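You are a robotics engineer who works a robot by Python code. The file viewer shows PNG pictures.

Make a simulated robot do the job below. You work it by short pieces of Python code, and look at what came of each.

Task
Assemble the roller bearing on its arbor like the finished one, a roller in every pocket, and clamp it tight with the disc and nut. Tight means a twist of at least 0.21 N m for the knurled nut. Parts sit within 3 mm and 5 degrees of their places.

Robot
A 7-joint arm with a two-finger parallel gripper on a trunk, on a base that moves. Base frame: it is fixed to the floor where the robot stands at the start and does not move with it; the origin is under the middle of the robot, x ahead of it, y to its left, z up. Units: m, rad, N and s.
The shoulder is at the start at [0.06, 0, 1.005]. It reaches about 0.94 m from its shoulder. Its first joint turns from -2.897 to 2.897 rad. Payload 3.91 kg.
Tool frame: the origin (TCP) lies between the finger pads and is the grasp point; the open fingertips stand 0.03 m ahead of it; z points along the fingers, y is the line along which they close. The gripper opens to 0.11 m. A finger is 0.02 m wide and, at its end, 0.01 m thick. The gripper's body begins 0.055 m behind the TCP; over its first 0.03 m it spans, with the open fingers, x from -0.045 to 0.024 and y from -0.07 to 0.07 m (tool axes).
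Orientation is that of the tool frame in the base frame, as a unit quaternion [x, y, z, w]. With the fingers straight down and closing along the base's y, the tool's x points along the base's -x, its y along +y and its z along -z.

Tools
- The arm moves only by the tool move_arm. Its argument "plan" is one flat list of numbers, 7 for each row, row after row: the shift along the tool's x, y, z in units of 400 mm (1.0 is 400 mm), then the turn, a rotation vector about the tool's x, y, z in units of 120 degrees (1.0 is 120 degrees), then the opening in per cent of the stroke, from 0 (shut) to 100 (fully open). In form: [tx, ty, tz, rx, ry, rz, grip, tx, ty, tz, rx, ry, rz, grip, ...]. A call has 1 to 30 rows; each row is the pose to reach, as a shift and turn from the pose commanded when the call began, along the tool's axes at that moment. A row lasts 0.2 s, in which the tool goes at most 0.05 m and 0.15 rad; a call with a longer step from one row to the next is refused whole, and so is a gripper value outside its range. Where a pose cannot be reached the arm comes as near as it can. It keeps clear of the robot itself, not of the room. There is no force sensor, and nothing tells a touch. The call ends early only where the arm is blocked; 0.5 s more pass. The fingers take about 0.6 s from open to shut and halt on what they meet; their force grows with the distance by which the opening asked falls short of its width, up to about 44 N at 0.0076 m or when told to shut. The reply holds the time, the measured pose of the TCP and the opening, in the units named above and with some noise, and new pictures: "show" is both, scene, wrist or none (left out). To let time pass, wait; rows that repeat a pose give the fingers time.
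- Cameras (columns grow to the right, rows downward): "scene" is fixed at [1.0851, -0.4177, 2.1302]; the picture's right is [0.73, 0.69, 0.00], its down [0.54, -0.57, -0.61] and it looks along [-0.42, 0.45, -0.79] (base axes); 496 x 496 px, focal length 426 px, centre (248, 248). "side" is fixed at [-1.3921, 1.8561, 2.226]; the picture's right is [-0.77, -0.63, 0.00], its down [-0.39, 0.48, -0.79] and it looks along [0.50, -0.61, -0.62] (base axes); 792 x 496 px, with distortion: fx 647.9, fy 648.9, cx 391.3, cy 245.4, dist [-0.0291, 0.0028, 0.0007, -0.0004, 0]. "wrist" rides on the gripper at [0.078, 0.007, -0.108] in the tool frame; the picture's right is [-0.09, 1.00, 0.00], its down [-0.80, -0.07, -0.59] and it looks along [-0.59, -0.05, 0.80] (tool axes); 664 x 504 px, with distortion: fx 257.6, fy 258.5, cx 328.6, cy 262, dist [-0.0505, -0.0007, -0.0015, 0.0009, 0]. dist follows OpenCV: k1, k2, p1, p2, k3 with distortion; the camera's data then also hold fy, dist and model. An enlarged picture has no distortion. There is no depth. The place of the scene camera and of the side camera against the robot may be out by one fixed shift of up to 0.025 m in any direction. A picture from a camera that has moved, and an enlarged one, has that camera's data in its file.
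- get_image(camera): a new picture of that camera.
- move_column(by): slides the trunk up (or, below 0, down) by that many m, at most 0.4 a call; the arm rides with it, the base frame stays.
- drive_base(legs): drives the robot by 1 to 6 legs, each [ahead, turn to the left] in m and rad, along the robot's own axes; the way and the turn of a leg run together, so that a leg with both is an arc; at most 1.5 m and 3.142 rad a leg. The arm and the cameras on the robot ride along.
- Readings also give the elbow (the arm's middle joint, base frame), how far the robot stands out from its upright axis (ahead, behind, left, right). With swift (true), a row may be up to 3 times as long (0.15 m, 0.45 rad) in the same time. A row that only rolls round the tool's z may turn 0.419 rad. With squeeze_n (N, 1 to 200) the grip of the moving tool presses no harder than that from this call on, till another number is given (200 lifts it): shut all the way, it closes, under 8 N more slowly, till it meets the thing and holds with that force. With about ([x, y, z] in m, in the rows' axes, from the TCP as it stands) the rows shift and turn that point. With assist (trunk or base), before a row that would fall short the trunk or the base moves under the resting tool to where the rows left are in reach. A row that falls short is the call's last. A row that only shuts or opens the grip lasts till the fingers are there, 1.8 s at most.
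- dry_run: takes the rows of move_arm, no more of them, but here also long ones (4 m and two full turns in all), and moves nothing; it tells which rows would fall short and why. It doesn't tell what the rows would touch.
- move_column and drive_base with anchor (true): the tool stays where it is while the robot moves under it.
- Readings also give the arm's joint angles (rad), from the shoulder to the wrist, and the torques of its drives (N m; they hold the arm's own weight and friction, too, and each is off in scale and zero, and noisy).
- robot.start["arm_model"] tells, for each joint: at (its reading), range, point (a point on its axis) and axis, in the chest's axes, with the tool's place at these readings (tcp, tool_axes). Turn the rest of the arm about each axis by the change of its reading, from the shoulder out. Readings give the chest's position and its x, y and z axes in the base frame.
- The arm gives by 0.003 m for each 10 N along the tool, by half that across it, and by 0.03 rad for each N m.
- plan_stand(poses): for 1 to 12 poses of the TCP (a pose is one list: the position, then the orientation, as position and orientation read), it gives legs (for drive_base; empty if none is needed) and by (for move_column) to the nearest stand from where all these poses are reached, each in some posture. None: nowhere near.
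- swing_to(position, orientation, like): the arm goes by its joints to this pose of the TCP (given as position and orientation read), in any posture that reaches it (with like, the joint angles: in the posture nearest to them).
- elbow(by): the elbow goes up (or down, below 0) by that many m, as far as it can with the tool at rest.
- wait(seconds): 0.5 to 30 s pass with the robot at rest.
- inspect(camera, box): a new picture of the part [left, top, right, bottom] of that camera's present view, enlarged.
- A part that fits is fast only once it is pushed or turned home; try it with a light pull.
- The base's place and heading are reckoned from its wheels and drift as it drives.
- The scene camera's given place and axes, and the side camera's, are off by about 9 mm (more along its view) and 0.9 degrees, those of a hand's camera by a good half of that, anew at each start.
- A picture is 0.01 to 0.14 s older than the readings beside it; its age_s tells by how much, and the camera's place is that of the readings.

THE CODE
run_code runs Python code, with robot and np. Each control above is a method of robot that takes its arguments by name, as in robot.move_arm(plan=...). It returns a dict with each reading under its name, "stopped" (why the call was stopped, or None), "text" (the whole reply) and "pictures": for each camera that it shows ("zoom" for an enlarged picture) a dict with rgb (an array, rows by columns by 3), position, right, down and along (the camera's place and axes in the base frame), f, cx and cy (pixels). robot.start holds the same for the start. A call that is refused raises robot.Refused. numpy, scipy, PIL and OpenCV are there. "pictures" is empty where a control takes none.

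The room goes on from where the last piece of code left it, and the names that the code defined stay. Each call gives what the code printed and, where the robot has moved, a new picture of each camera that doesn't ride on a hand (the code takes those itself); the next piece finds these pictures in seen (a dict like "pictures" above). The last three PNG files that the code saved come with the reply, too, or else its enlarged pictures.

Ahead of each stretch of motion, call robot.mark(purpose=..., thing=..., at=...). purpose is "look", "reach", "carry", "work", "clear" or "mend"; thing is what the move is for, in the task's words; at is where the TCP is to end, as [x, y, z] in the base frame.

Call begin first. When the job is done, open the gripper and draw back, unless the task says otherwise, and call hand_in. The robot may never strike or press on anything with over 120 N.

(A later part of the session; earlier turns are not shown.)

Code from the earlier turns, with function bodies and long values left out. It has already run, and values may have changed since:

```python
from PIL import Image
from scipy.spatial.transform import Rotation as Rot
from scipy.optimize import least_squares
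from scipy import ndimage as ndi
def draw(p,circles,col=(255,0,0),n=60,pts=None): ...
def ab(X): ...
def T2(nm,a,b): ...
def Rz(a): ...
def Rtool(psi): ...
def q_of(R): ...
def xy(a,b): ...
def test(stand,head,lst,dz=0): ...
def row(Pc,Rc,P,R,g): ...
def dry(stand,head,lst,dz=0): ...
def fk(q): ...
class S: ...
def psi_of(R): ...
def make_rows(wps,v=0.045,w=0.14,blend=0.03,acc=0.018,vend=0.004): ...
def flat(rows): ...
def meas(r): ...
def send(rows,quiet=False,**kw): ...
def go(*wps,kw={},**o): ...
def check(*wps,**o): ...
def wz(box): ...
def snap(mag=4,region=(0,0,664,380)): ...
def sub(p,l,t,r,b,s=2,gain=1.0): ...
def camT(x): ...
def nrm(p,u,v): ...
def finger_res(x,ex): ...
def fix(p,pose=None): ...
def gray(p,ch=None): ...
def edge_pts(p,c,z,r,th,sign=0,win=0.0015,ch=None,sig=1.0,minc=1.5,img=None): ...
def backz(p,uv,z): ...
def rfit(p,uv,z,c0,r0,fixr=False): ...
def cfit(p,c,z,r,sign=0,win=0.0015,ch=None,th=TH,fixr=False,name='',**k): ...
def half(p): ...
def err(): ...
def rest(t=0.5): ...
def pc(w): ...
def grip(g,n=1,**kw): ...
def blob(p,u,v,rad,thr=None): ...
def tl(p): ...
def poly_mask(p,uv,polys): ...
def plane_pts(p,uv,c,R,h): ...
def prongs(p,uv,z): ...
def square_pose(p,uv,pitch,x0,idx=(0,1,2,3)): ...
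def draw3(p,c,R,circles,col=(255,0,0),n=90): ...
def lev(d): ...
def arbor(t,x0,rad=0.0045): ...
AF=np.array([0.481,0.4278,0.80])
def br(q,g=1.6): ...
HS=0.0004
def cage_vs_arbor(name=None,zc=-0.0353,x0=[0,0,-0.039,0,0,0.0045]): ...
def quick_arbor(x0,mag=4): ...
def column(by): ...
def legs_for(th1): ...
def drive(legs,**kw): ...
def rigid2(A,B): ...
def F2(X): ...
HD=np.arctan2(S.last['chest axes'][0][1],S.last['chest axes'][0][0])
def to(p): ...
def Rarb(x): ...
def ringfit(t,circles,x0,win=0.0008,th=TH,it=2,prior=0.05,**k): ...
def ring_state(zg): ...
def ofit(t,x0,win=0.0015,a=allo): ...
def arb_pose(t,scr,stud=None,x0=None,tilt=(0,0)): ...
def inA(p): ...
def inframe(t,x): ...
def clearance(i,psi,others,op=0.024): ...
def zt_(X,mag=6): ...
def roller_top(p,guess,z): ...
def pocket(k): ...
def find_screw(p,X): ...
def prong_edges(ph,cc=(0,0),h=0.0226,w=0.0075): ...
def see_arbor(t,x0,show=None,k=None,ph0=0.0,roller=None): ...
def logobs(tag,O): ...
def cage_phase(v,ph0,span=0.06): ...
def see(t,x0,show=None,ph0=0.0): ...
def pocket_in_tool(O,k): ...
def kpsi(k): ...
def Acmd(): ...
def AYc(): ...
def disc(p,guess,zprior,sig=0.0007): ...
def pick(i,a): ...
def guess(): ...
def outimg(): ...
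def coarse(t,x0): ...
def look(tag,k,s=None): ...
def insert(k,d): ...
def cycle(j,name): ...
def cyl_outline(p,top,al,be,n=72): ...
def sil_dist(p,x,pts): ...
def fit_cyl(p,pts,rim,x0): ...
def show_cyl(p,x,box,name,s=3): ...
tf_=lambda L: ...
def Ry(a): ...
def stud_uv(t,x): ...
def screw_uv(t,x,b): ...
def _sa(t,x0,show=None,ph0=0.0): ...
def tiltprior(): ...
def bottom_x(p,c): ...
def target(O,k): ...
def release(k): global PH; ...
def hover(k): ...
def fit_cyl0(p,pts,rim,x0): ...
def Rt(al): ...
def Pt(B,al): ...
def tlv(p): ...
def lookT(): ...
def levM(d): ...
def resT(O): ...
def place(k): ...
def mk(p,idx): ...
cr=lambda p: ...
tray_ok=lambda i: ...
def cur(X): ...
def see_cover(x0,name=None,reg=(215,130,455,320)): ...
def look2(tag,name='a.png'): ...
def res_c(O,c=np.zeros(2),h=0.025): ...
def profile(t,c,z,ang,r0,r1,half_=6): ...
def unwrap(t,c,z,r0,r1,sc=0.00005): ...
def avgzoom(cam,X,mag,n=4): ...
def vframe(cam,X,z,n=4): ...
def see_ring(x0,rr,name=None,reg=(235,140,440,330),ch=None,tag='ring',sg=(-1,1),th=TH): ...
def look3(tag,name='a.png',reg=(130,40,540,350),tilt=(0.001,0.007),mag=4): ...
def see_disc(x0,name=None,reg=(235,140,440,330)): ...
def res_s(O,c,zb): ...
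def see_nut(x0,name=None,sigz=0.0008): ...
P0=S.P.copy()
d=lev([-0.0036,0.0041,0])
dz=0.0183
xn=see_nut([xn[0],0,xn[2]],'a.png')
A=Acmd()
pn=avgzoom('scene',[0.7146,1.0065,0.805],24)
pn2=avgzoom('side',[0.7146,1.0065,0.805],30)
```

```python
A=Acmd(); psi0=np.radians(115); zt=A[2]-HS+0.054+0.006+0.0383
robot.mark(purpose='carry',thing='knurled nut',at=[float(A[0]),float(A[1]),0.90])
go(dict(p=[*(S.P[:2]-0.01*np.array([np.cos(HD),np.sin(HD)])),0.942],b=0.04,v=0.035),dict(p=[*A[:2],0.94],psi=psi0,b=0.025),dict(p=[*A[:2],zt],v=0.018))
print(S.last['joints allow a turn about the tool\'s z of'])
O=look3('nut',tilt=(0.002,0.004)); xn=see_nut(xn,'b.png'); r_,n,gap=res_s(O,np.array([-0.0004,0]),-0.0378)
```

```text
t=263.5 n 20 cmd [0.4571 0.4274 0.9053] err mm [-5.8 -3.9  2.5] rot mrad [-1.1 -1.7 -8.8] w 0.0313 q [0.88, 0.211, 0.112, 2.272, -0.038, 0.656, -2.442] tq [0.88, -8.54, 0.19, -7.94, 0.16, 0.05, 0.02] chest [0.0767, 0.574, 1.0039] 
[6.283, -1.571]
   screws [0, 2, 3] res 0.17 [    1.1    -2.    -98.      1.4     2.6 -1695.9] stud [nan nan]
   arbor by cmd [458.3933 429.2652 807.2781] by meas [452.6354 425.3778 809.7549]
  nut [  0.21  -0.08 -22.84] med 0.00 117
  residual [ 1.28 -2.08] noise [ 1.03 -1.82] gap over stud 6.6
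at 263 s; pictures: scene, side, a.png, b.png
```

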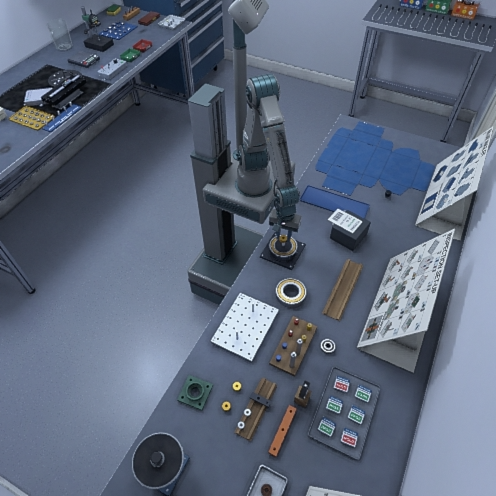

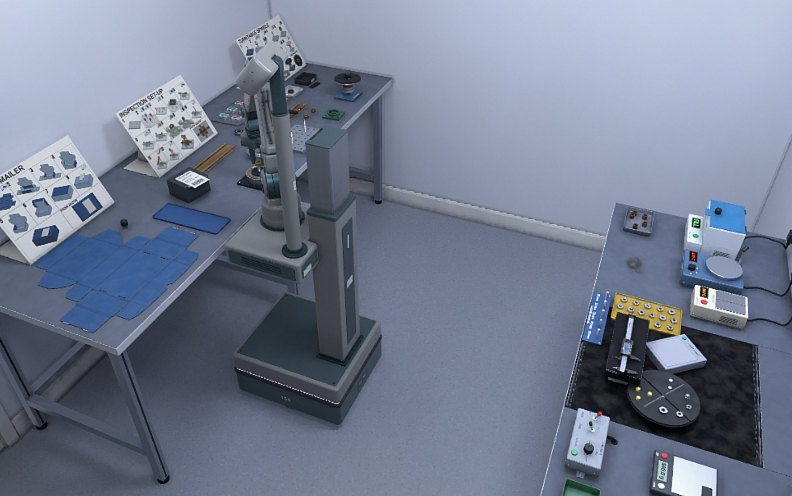

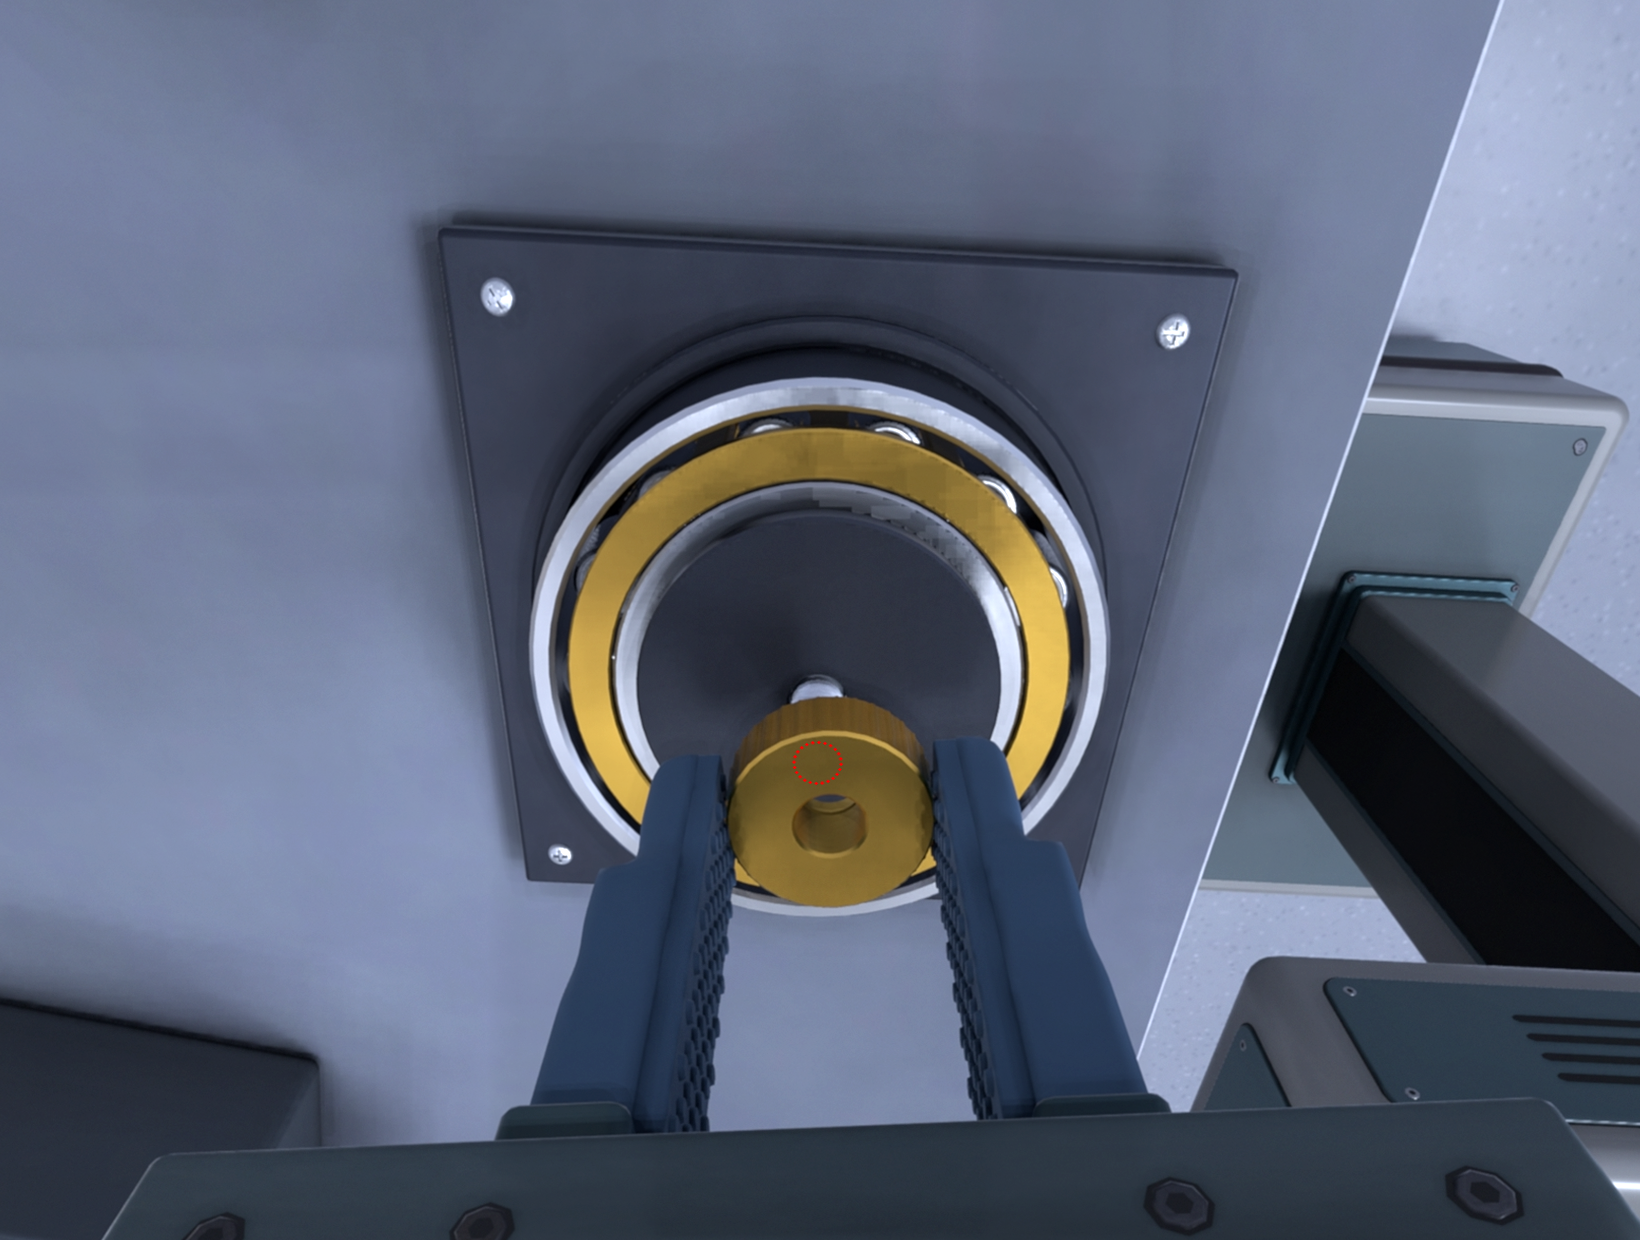

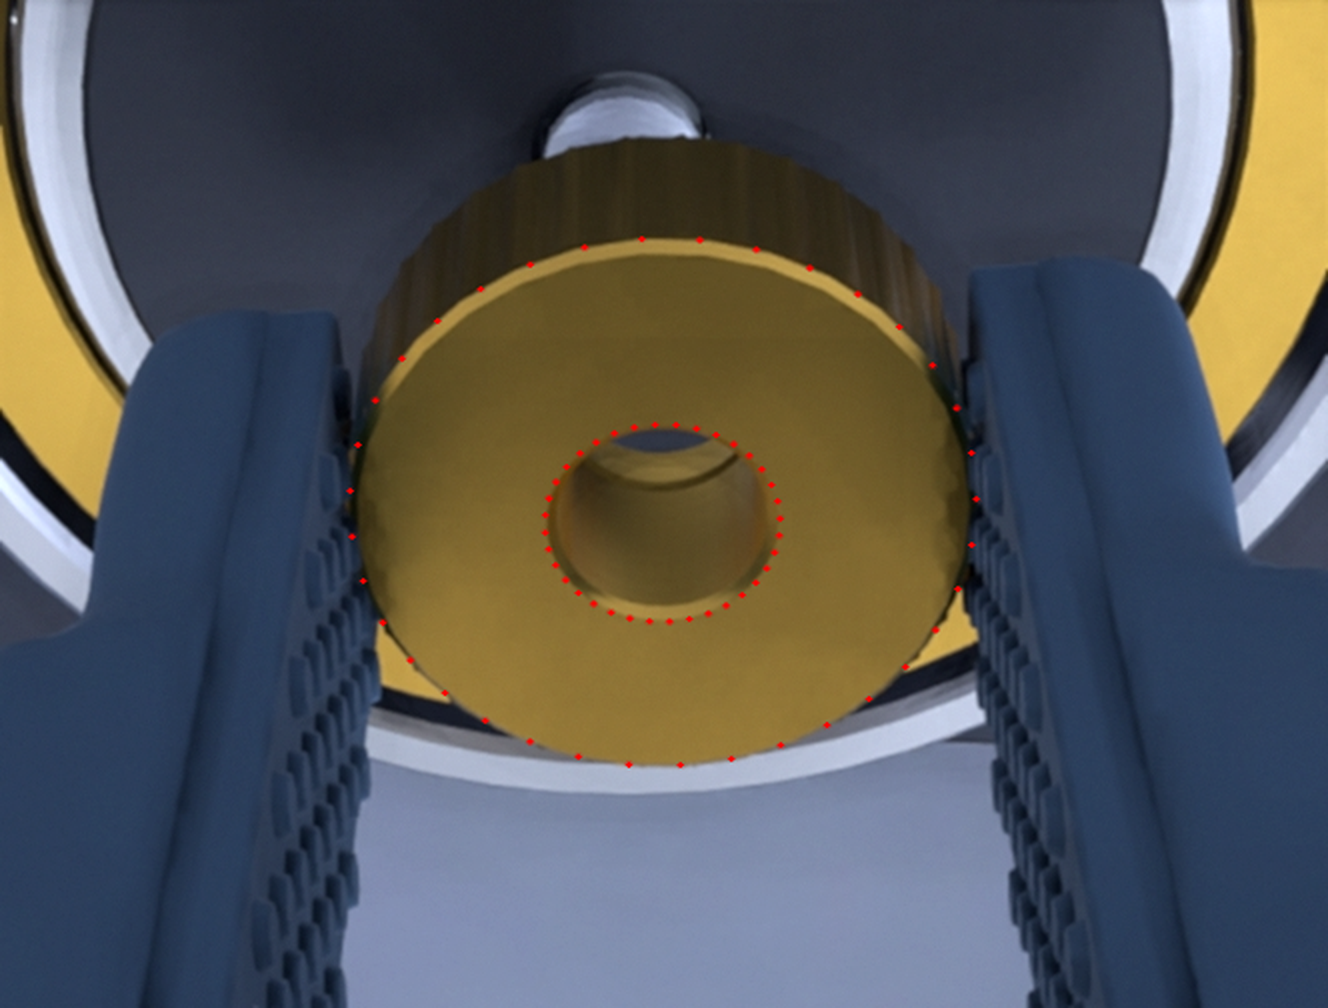

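```python
pn=avgzoom('scene',[AF[0],AF[1],0.85],26); pn2=avgzoom('side',[AF[0],AF[1],0.85],30)
Image.fromarray(np.hstack([br(pn,1.4)['rgb'],br(pn2,1.4)['rgb'][:496]])).resize((1932,744),Image.LANCZOS).save('a.png')
```

```text
at 263 s; pictures: a.png
```

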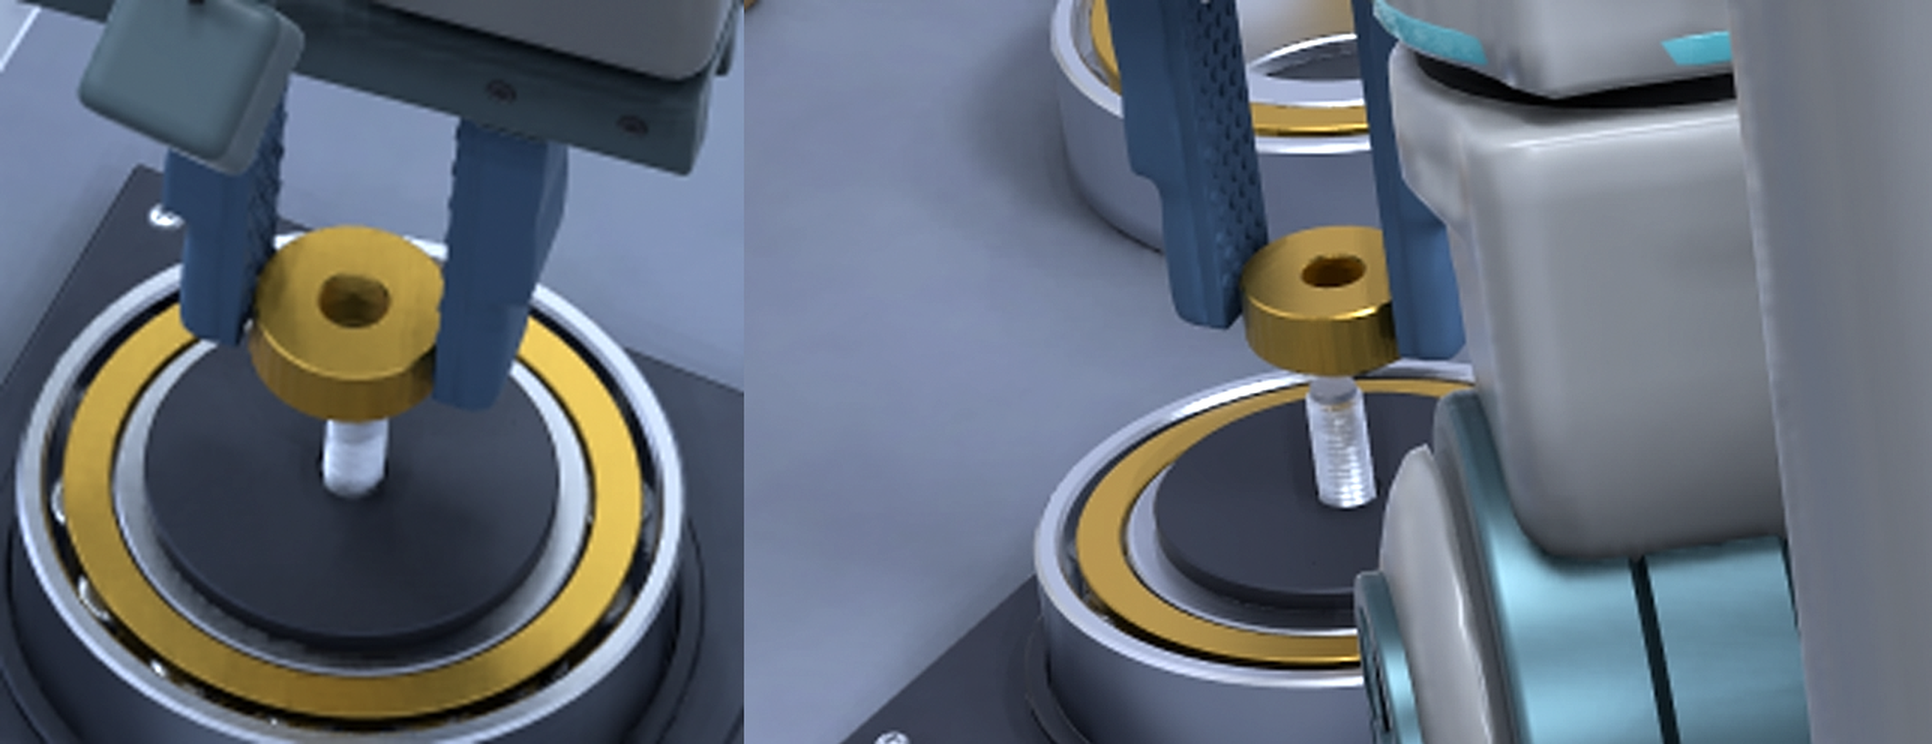

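```python
cN=np.array([-0.0011,-0.0001]); zbN=-0.0368
r_,n,gap=res_s(O,cN,zbN); d=r_-0.3*n
robot.mark(purpose='carry',thing='knurled nut',at=[float(A[0]),float(A[1]),0.899])
send([(S.P+lev([d[0],d[1],0.0012-gap]),S.R,S.g)])
O=look3('nut',tilt=(0.002,0.004)); r_,n,gap=res_s(O,cN,zbN)
def fixedviews(name='a.png',z=0.85):
    pn=avgzoom('scene',[AF[0],AF[1],z],26,2); pn2=avgzoom('side',[AF[0],AF[1],z],36,2); w=br(zt_([0,0,-0.026]),1.3)['rgb'][:496,80:584]
    Image.fromarray(np.hstack([br(pn,1.4)['rgb'],br(pn2,1.4)['rgb'][:496,150:650],w])).resize((1950,645),Image.LANCZOS).save(name)
fixedviews()
```

```text
residual [ 1.98 -1.98] noise [ 1.03 -1.82] gap over stud 7.6
t=264.0 n 1 cmd [0.4577 0.4295 0.8989] err mm [-4.9 -2.8  2.9] rot mrad [ 0.   0.  -7.1] w 0.0313 q [0.874, 0.225, 0.112, 2.281, -0.042, 0.635, -2.433] tq [0.5, -8.79, 0.2, -8.04, 0.06, 0.07, 0.07] chest [0.0768, 0.574, 1.0039] 
   screws [0, 2, 3] res 0.10 [   -0.9    -0.7   -91.      1.4     3.  -1696. ] stud [nan nan]
   arbor by cmd [458.6548 428.9629 807.839 ] by meas [453.8032 426.1591 810.7612]
  residual [-0.05 -0.66] noise [ 0.6  -1.77] gap over stud 0.6
at 264 s; pictures: scene, side, a.png
```

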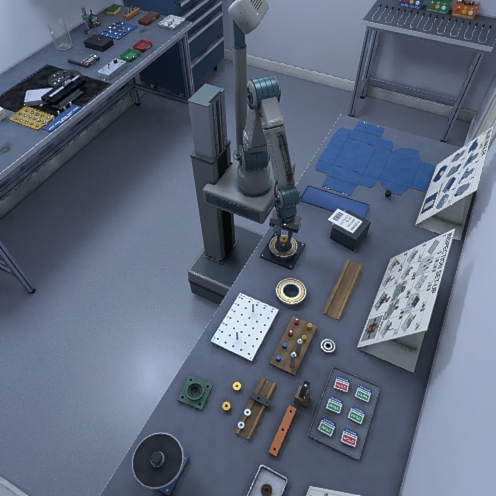

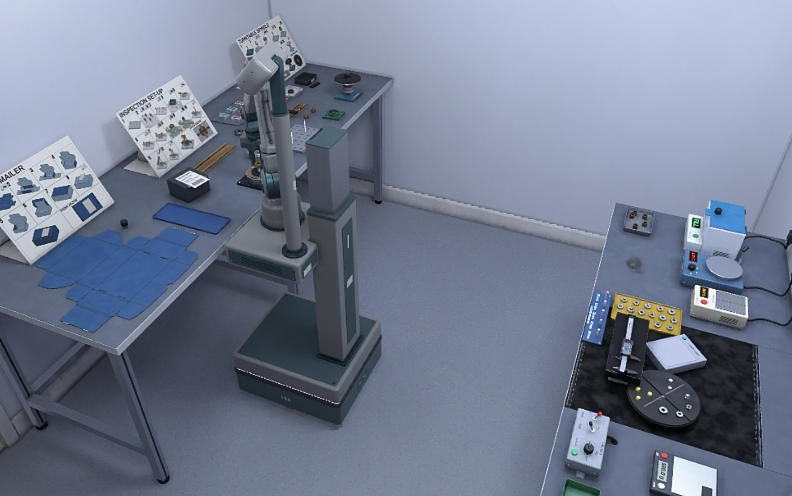

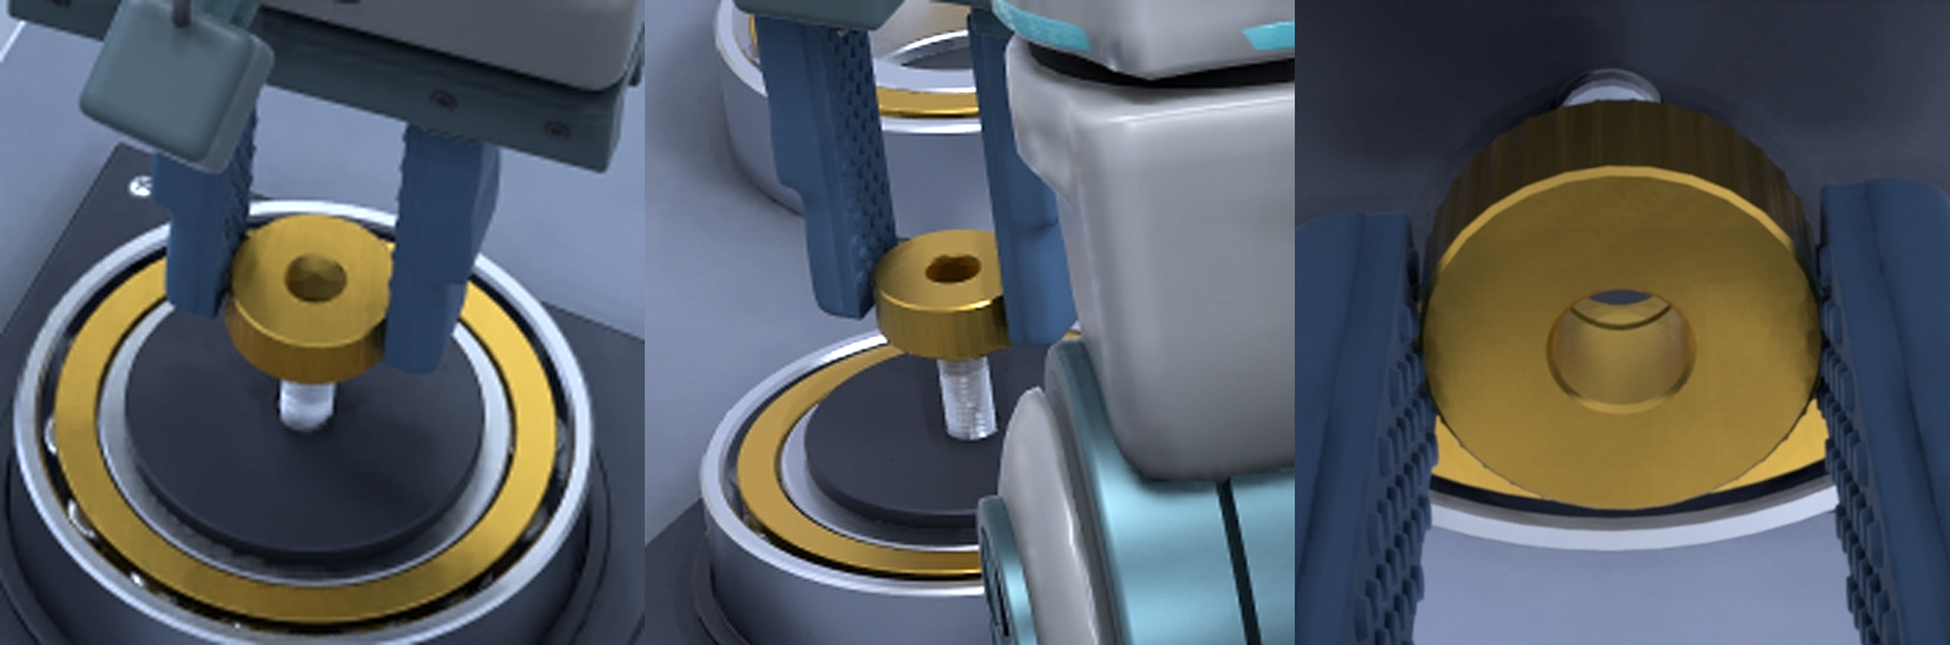

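```python
tq0=np.array(S.last['joint torques'])
send([(S.P+lev([-0.0001,-0.00045,-0.0050]),S.R,S.g)]); print(np.array(S.last['joint torques'])-tq0)
O=look3('rel',tilt=(0.002,0.004)); r_,n,gap=res_s(O,cN,zbN); xn=see_nut(xn); fixedviews()
```

```text
t=264.6 n 1 cmd [0.4581 0.4296 0.8939] err mm [-3.5 -4.8  1.9] rot mrad [ 0.   0.  -8.8] w 0.0313 q [0.871, 0.243, 0.112, 2.279, -0.045, 0.62, -2.428] tq [0.5, -8.26, -0.1, -8.97, 0.06, -0.21, 0.08] chest [0.0765, 0.5742, 1.0039] 
[ 0.    0.53 -0.3  -0.93  0.   -0.28  0.01]
   screws [0, 2, 3] res 0.14 [   -0.2     0.7   -85.1     1.4     2.9 -1695.7] stud [nan nan]
   arbor by cmd [457.6076 429.1139 808.7933] by meas [454.1059 424.3106 810.7155]
  residual [0.62 0.68] noise [ 1.17 -0.88] gap over stud -5.3
  nut [  0.67  -0.07 -23.74] med 0.04 114
at 265 s; pictures: scene, side, a.png
```

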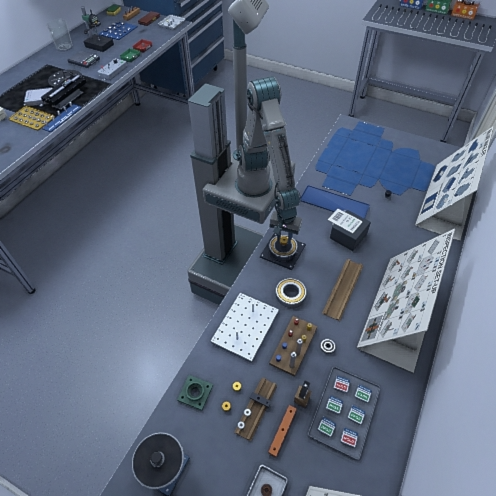

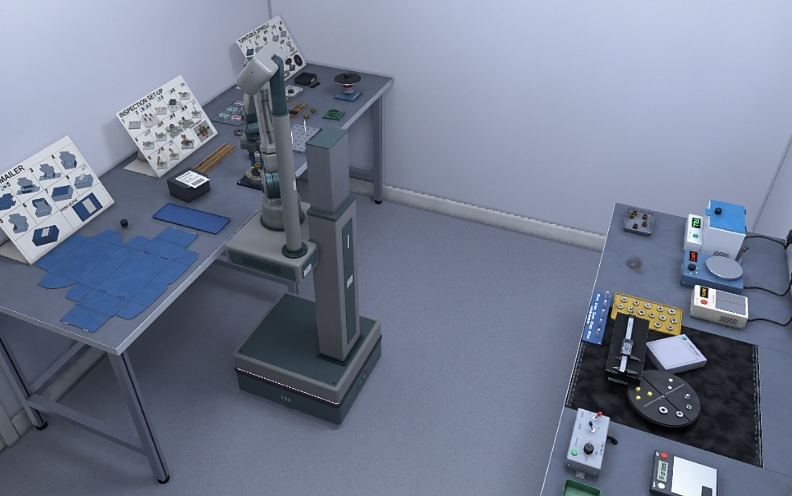

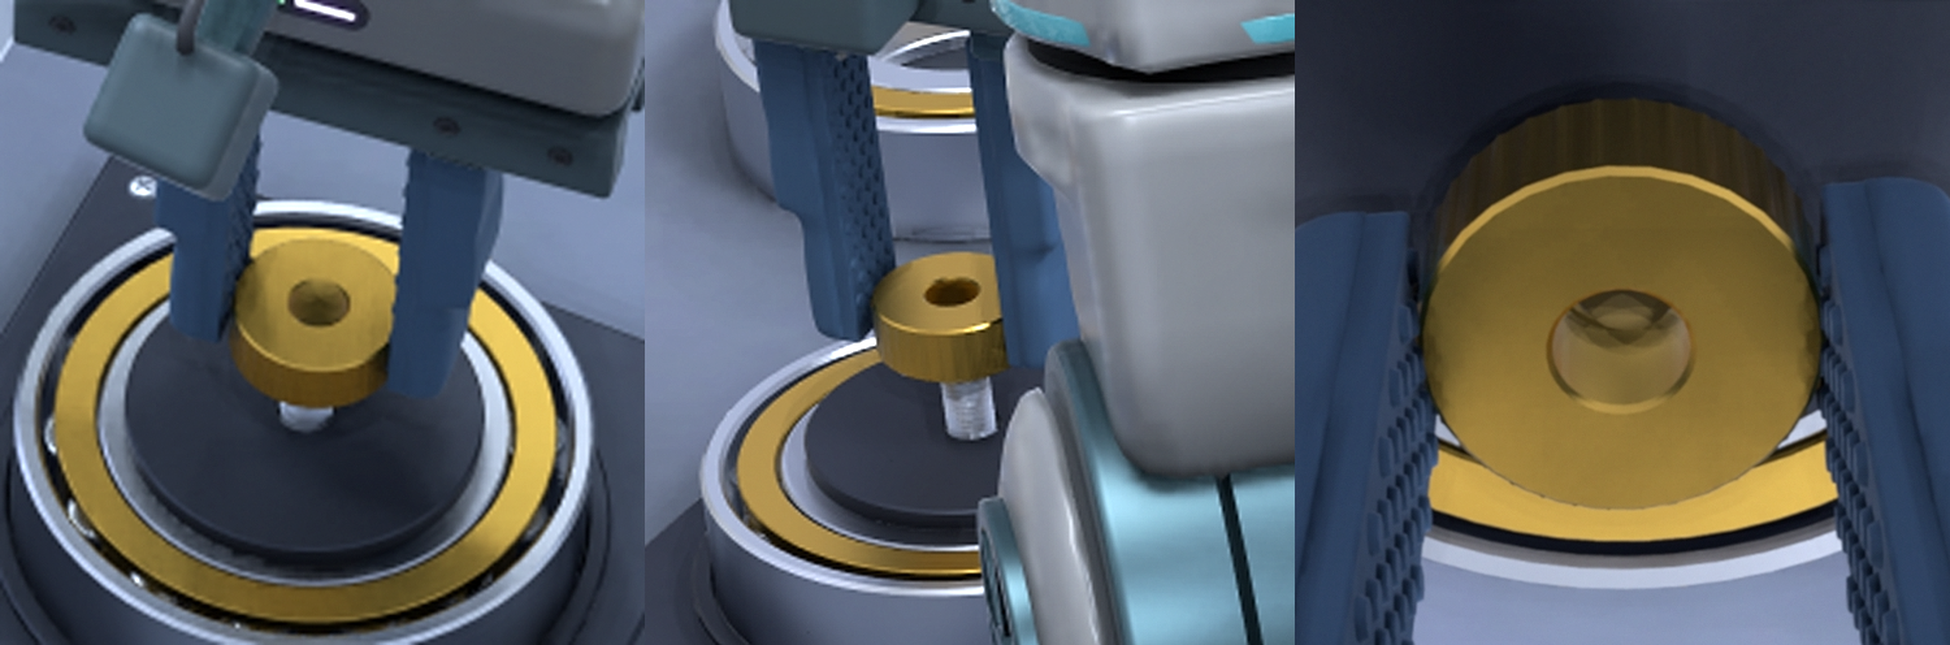

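```python
tq0=np.array(S.last['joint torques'])
send([(S.P+lev([0.0002,0.0004,-0.0060]),S.R,S.g)]); print(np.array(S.last['joint torques'])-tq0)
O=look3('rel',tilt=(0.002,0.004)); r_,n,gap=res_s(O,cN,zbN); xn=see_nut([0.0002,0,-0.0228]); fixedviews()
```

```text
t=265.2 n 1 cmd [0.4577 0.4296 0.8879] err mm [-3.3 -3.6  1.8] rot mrad [-1.1 -1.7 -8.8] w 0.0313 q [0.871, 0.255, 0.11, 2.288, -0.049, 0.599, -2.428] tq [0.46, -8.28, 0.01, -7.95, 0.07, -0.01, 0.05] chest [0.0765, 0.5741, 1.0039] 
[-0.04 -0.02  0.11  1.02  0.01  0.2  -0.03]
   screws [0, 2, 3] res 0.13 [    0.2    -0.1   -79.1     1.2     2.4 -1695.8] stud [ 0.04 -0.52]
   arbor by cmd [457.6642 429.8353 808.8176] by meas [454.4096 426.2198 810.6397]
  residual [ 1.03 -0.06] noise [ 1.8  -1.24] gap over stud -11.3
  nut [  0.15  -0.05 -22.73] med 0.00 117
at 265 s; pictures: scene, side, a.png
```

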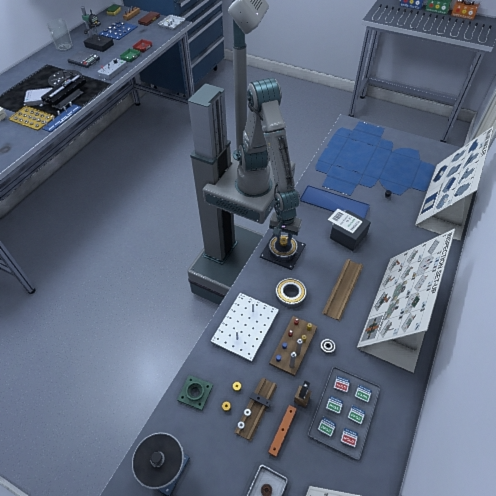

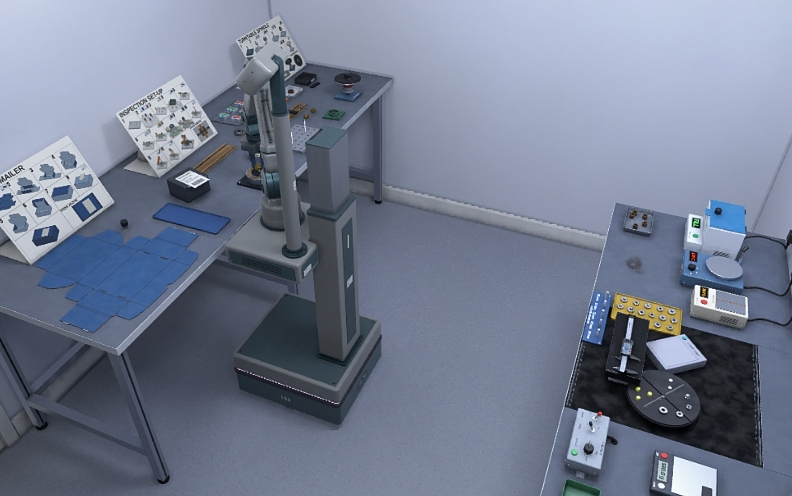

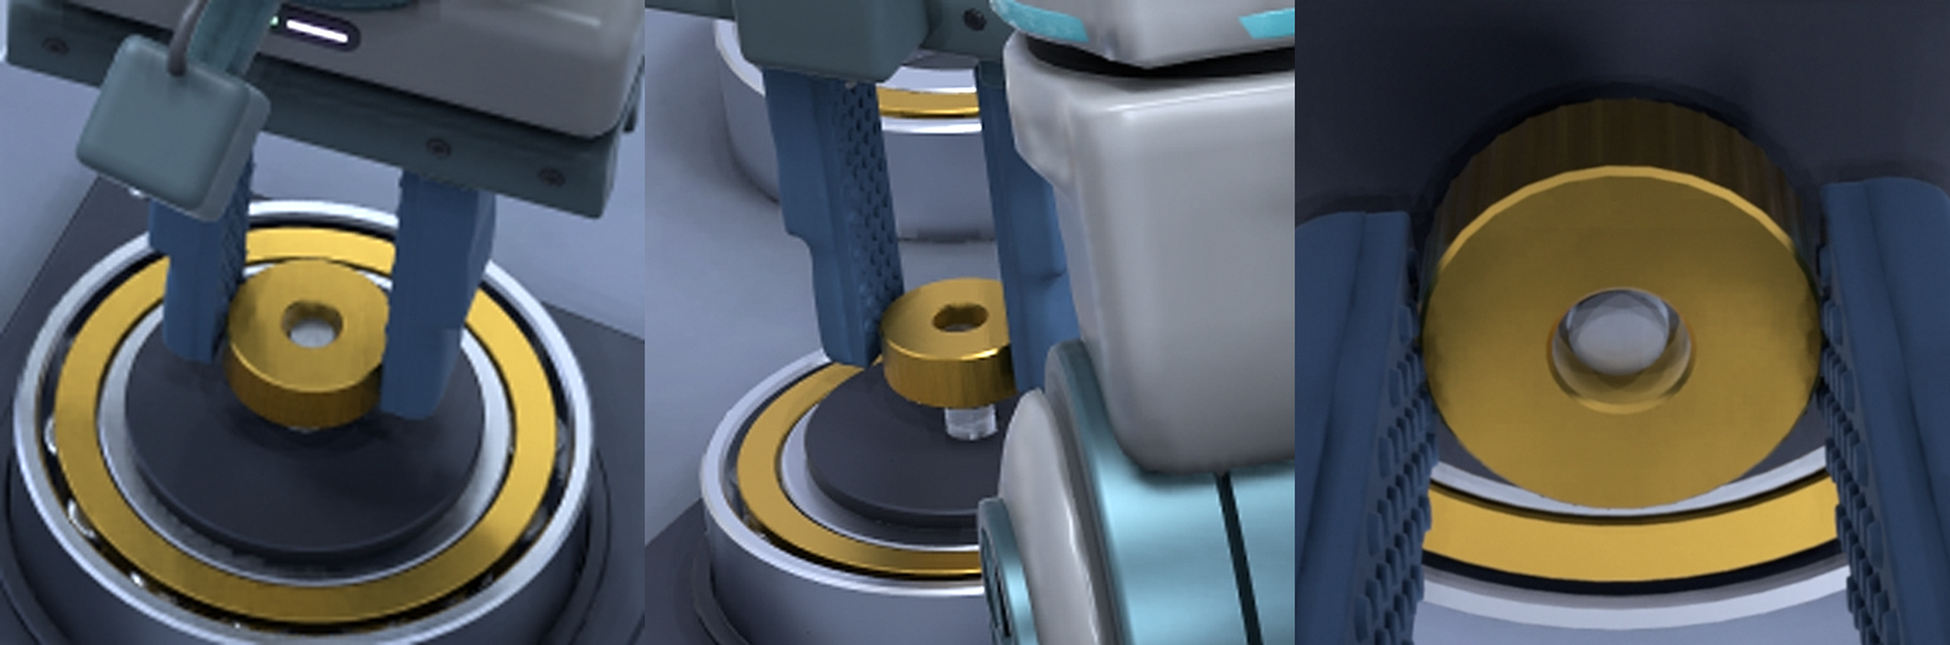

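```python
tq0=np.array(S.last['joint torques']); cN=np.array([-0.0004,-0.0001]); zbN=-0.0378
send([(S.P+lev([0.0,0.0002,-0.0070]),S.R,S.g)]); print(np.array(S.last['joint torques'])-tq0)
O=look3('rel',tilt=(0.002,0.004)); r_,n,gap=res_s(O,cN,zbN); xn=see_nut([0.0002,0,-0.0228]); fixedviews()
```

```text
t=265.6 n 1 cmd [0.4575 0.4295 0.8809] err mm [-2.9 -4.4  6.4] rot mrad [ 0.6 -2.8 -7.1] w 0.0313 q [0.871, 0.264, 0.11, 2.29, -0.049, 0.588, -2.428] tq [2.2, -6.29, -0.86, -4.61, -0.31, -0.15, 0.02] chest [0.0762, 0.5744, 1.0041] 
[ 1.74  1.99 -0.87  3.34 -0.38 -0.14 -0.03]
   screws [0, 2, 3] res 0.15 [   -0.3     0.2   -76.      1.6     3.2 -1696.3] stud [ 0.2  -0.32]
   arbor by cmd [457.4437 429.1691 804.8699] by meas [454.5703 424.7381 811.292 ]
  residual [-0.15  0.19] noise [ 1.29 -0.76] gap over stud -15.4
  nut [  0.19  -0.06 -22.57] med 0.05 117
at 266 s; pictures: scene, side, a.png
```

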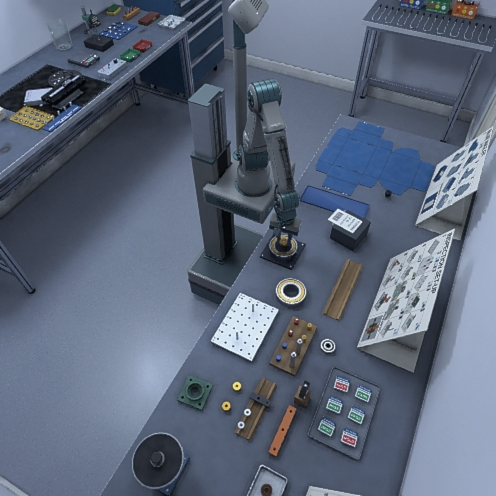

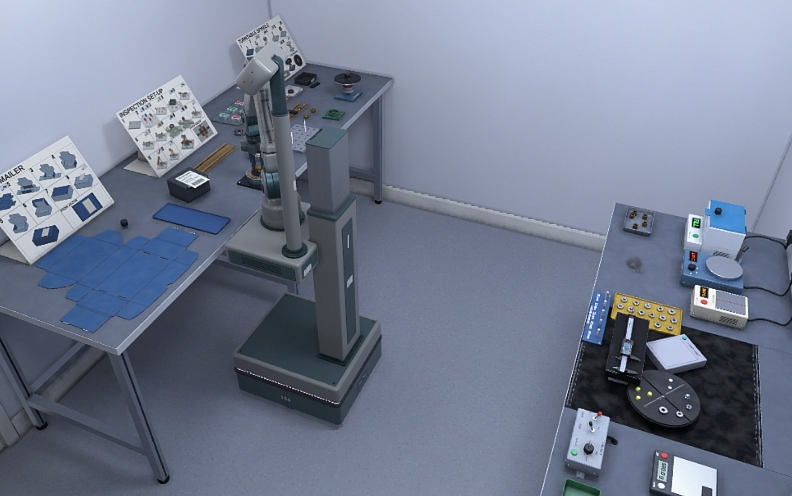

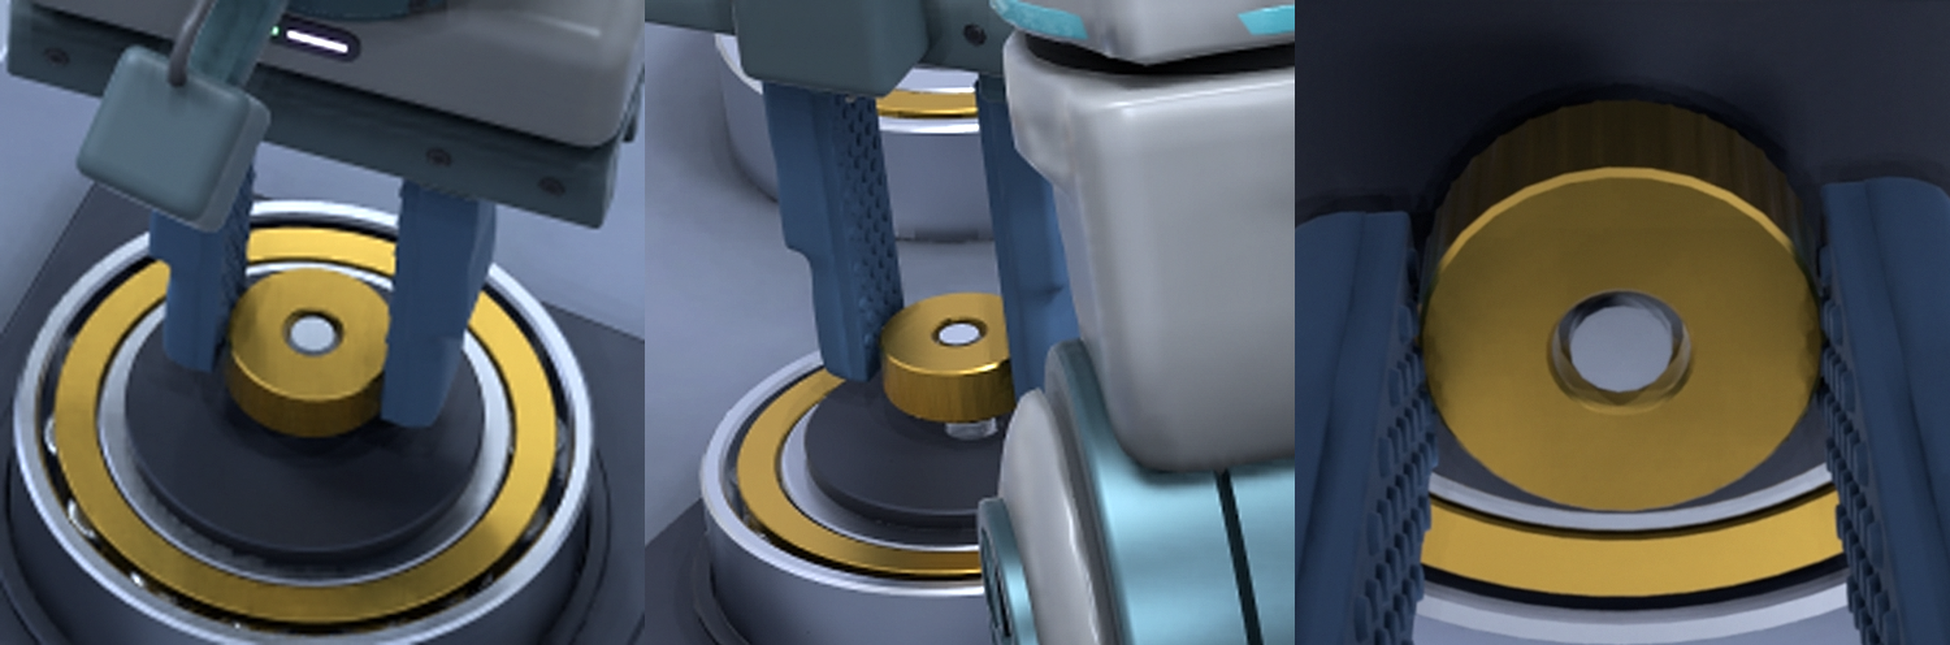

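```python
def roll_rows(deg,step=0.40,ease=True):
    a=np.radians(abs(deg)); n=int(np.ceil(a/step+(1 if ease else 0)))
    while True:
        w=np.ones(n)
        if ease and n>2: w[0]=w[-1]=0.5
        st=a*w/w.sum()
        if st.max()<=step: break
        n+=1
    return np.sign(deg)*np.cumsum(st)
def roll(deg,step=0.40,dry=False,ease=True,**kw):
    """turn about the tool's z; positive = clockwise seen from above"""
    th=roll_rows(deg,step,ease); plan=[float(v) for t_ in th for v in (0,0,0,0,0,np.degrees(t_)/120,S.g)]
    if dry: print(robot.dry_run(plan=plan)['text'][:500]); return
    r=robot.move_arm(plan=plan,**kw); S.R=S.R@Rz(th[-1]); S.last=r; S.psi-=deg; p,R=meas(r)
    print('t=%.1f'%r['time_s'],'n',len(th),'psi %.0f'%S.psi,'err mm',np.round((p-S.P)*1e3,1),'rot mrad',np.round(Rot.from_matrix(R@S.R.T).as_rotvec()*1e3,1),'w',r['width'],'q',r['joint angles'],'tq',r['joint torques'])
    if r['stopped']: print(r['text']); raise RuntimeError('stopped')
    return r
S.psi=115.
roll(300,dry=True)
def state(name='a.png'):
    global O
    O=look3(None,name=None,tilt=(0.002,0.004)); print('   TCP above screws %.2f'%(-O['x'][2]*1e3)); fixedviews(name)
robot.mark(purpose='work',thing='knurled nut',at=[float(S.P[0]),float(S.P[1]),0.882])
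roll(120,step=0.3); state()
```

```text
every row is in reach
t=267.6 n 8 psi -5 err mm [-2.4 -5.3  5.9] rot mrad [-4.2 -3.8  1.2] w 0.0313 q [0.485, 0.276, -0.318, 2.29, 0.152, 0.59, -0.534] tq [-0.12, -6.45, -0.62, -5.67, 0.16, 0.55, 0.12]
   screws [0, 1, 2] res 0.29 [ -0.6   0.2 -75.5  -0.1   5.7 387.7] stud [-0.14 -0.23]
   TCP above screws 75.52
at 268 s; pictures: scene, side, a.png
```

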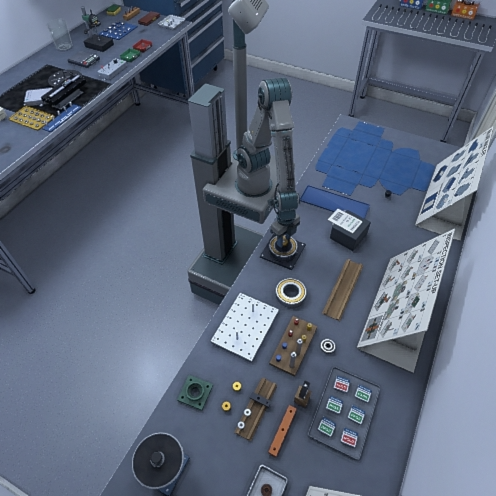

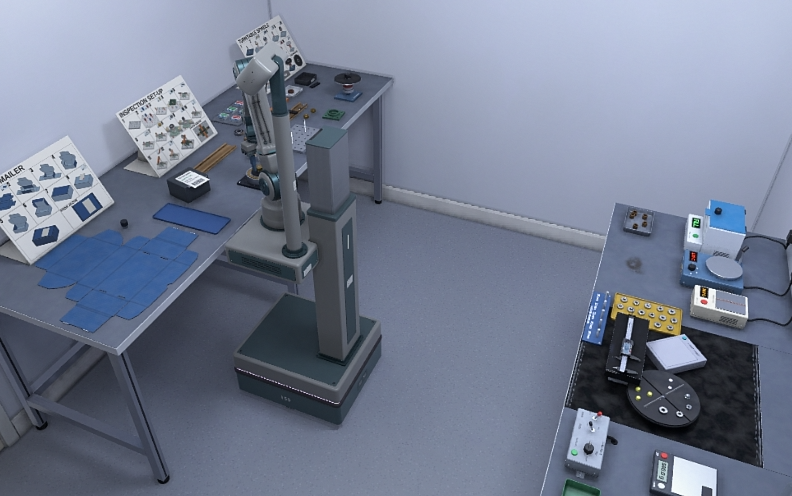

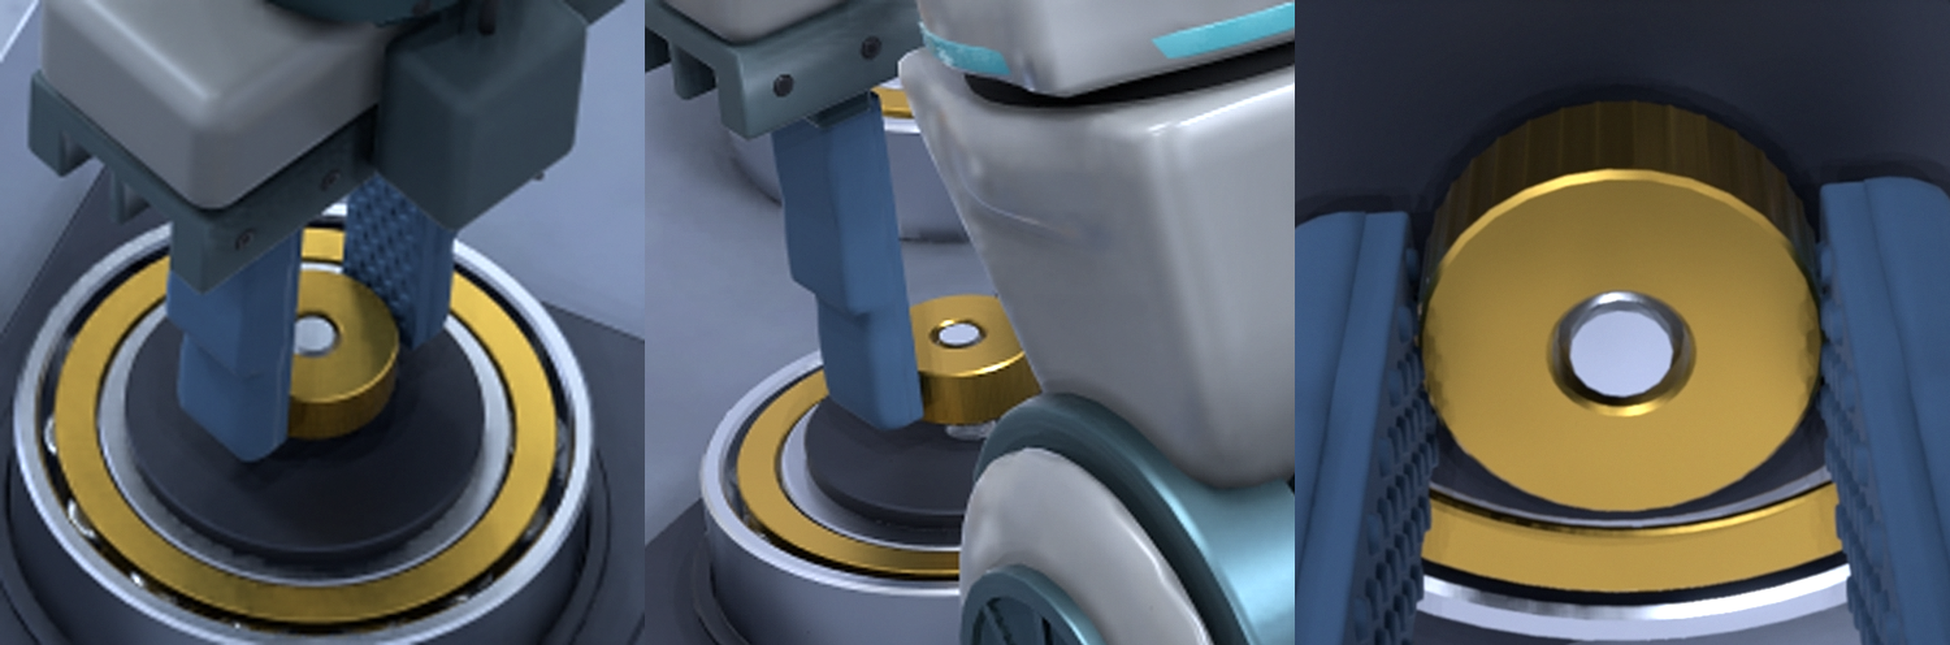

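```python
roll(185,dry=True)
roll(185); state(); print(S.last["joints allow a turn about the tool's z of"])
```

```text
every row is in reach
t=270.2 n 10 psi -190 err mm [-5.2 -5.3  3.9] rot mrad [-3.8  2.3 -3.7] w 0.0313 q [-0.143, 0.478, -1.07, 2.288, 0.648, 0.721, 2.222] tq [-0.46, -7.54, -1.67, -8.1, 1.11, 0.45, 0.08]
   screws [0, 2, 3] res 0.37 [   -0.4    -0.1   -74.4    -2.7     6.1 -2663.5] stud [ 0.28 -0.17]
   TCP above screws 74.36
[1.222, -6.283]
at 270 s; pictures: scene, side, a.png
```

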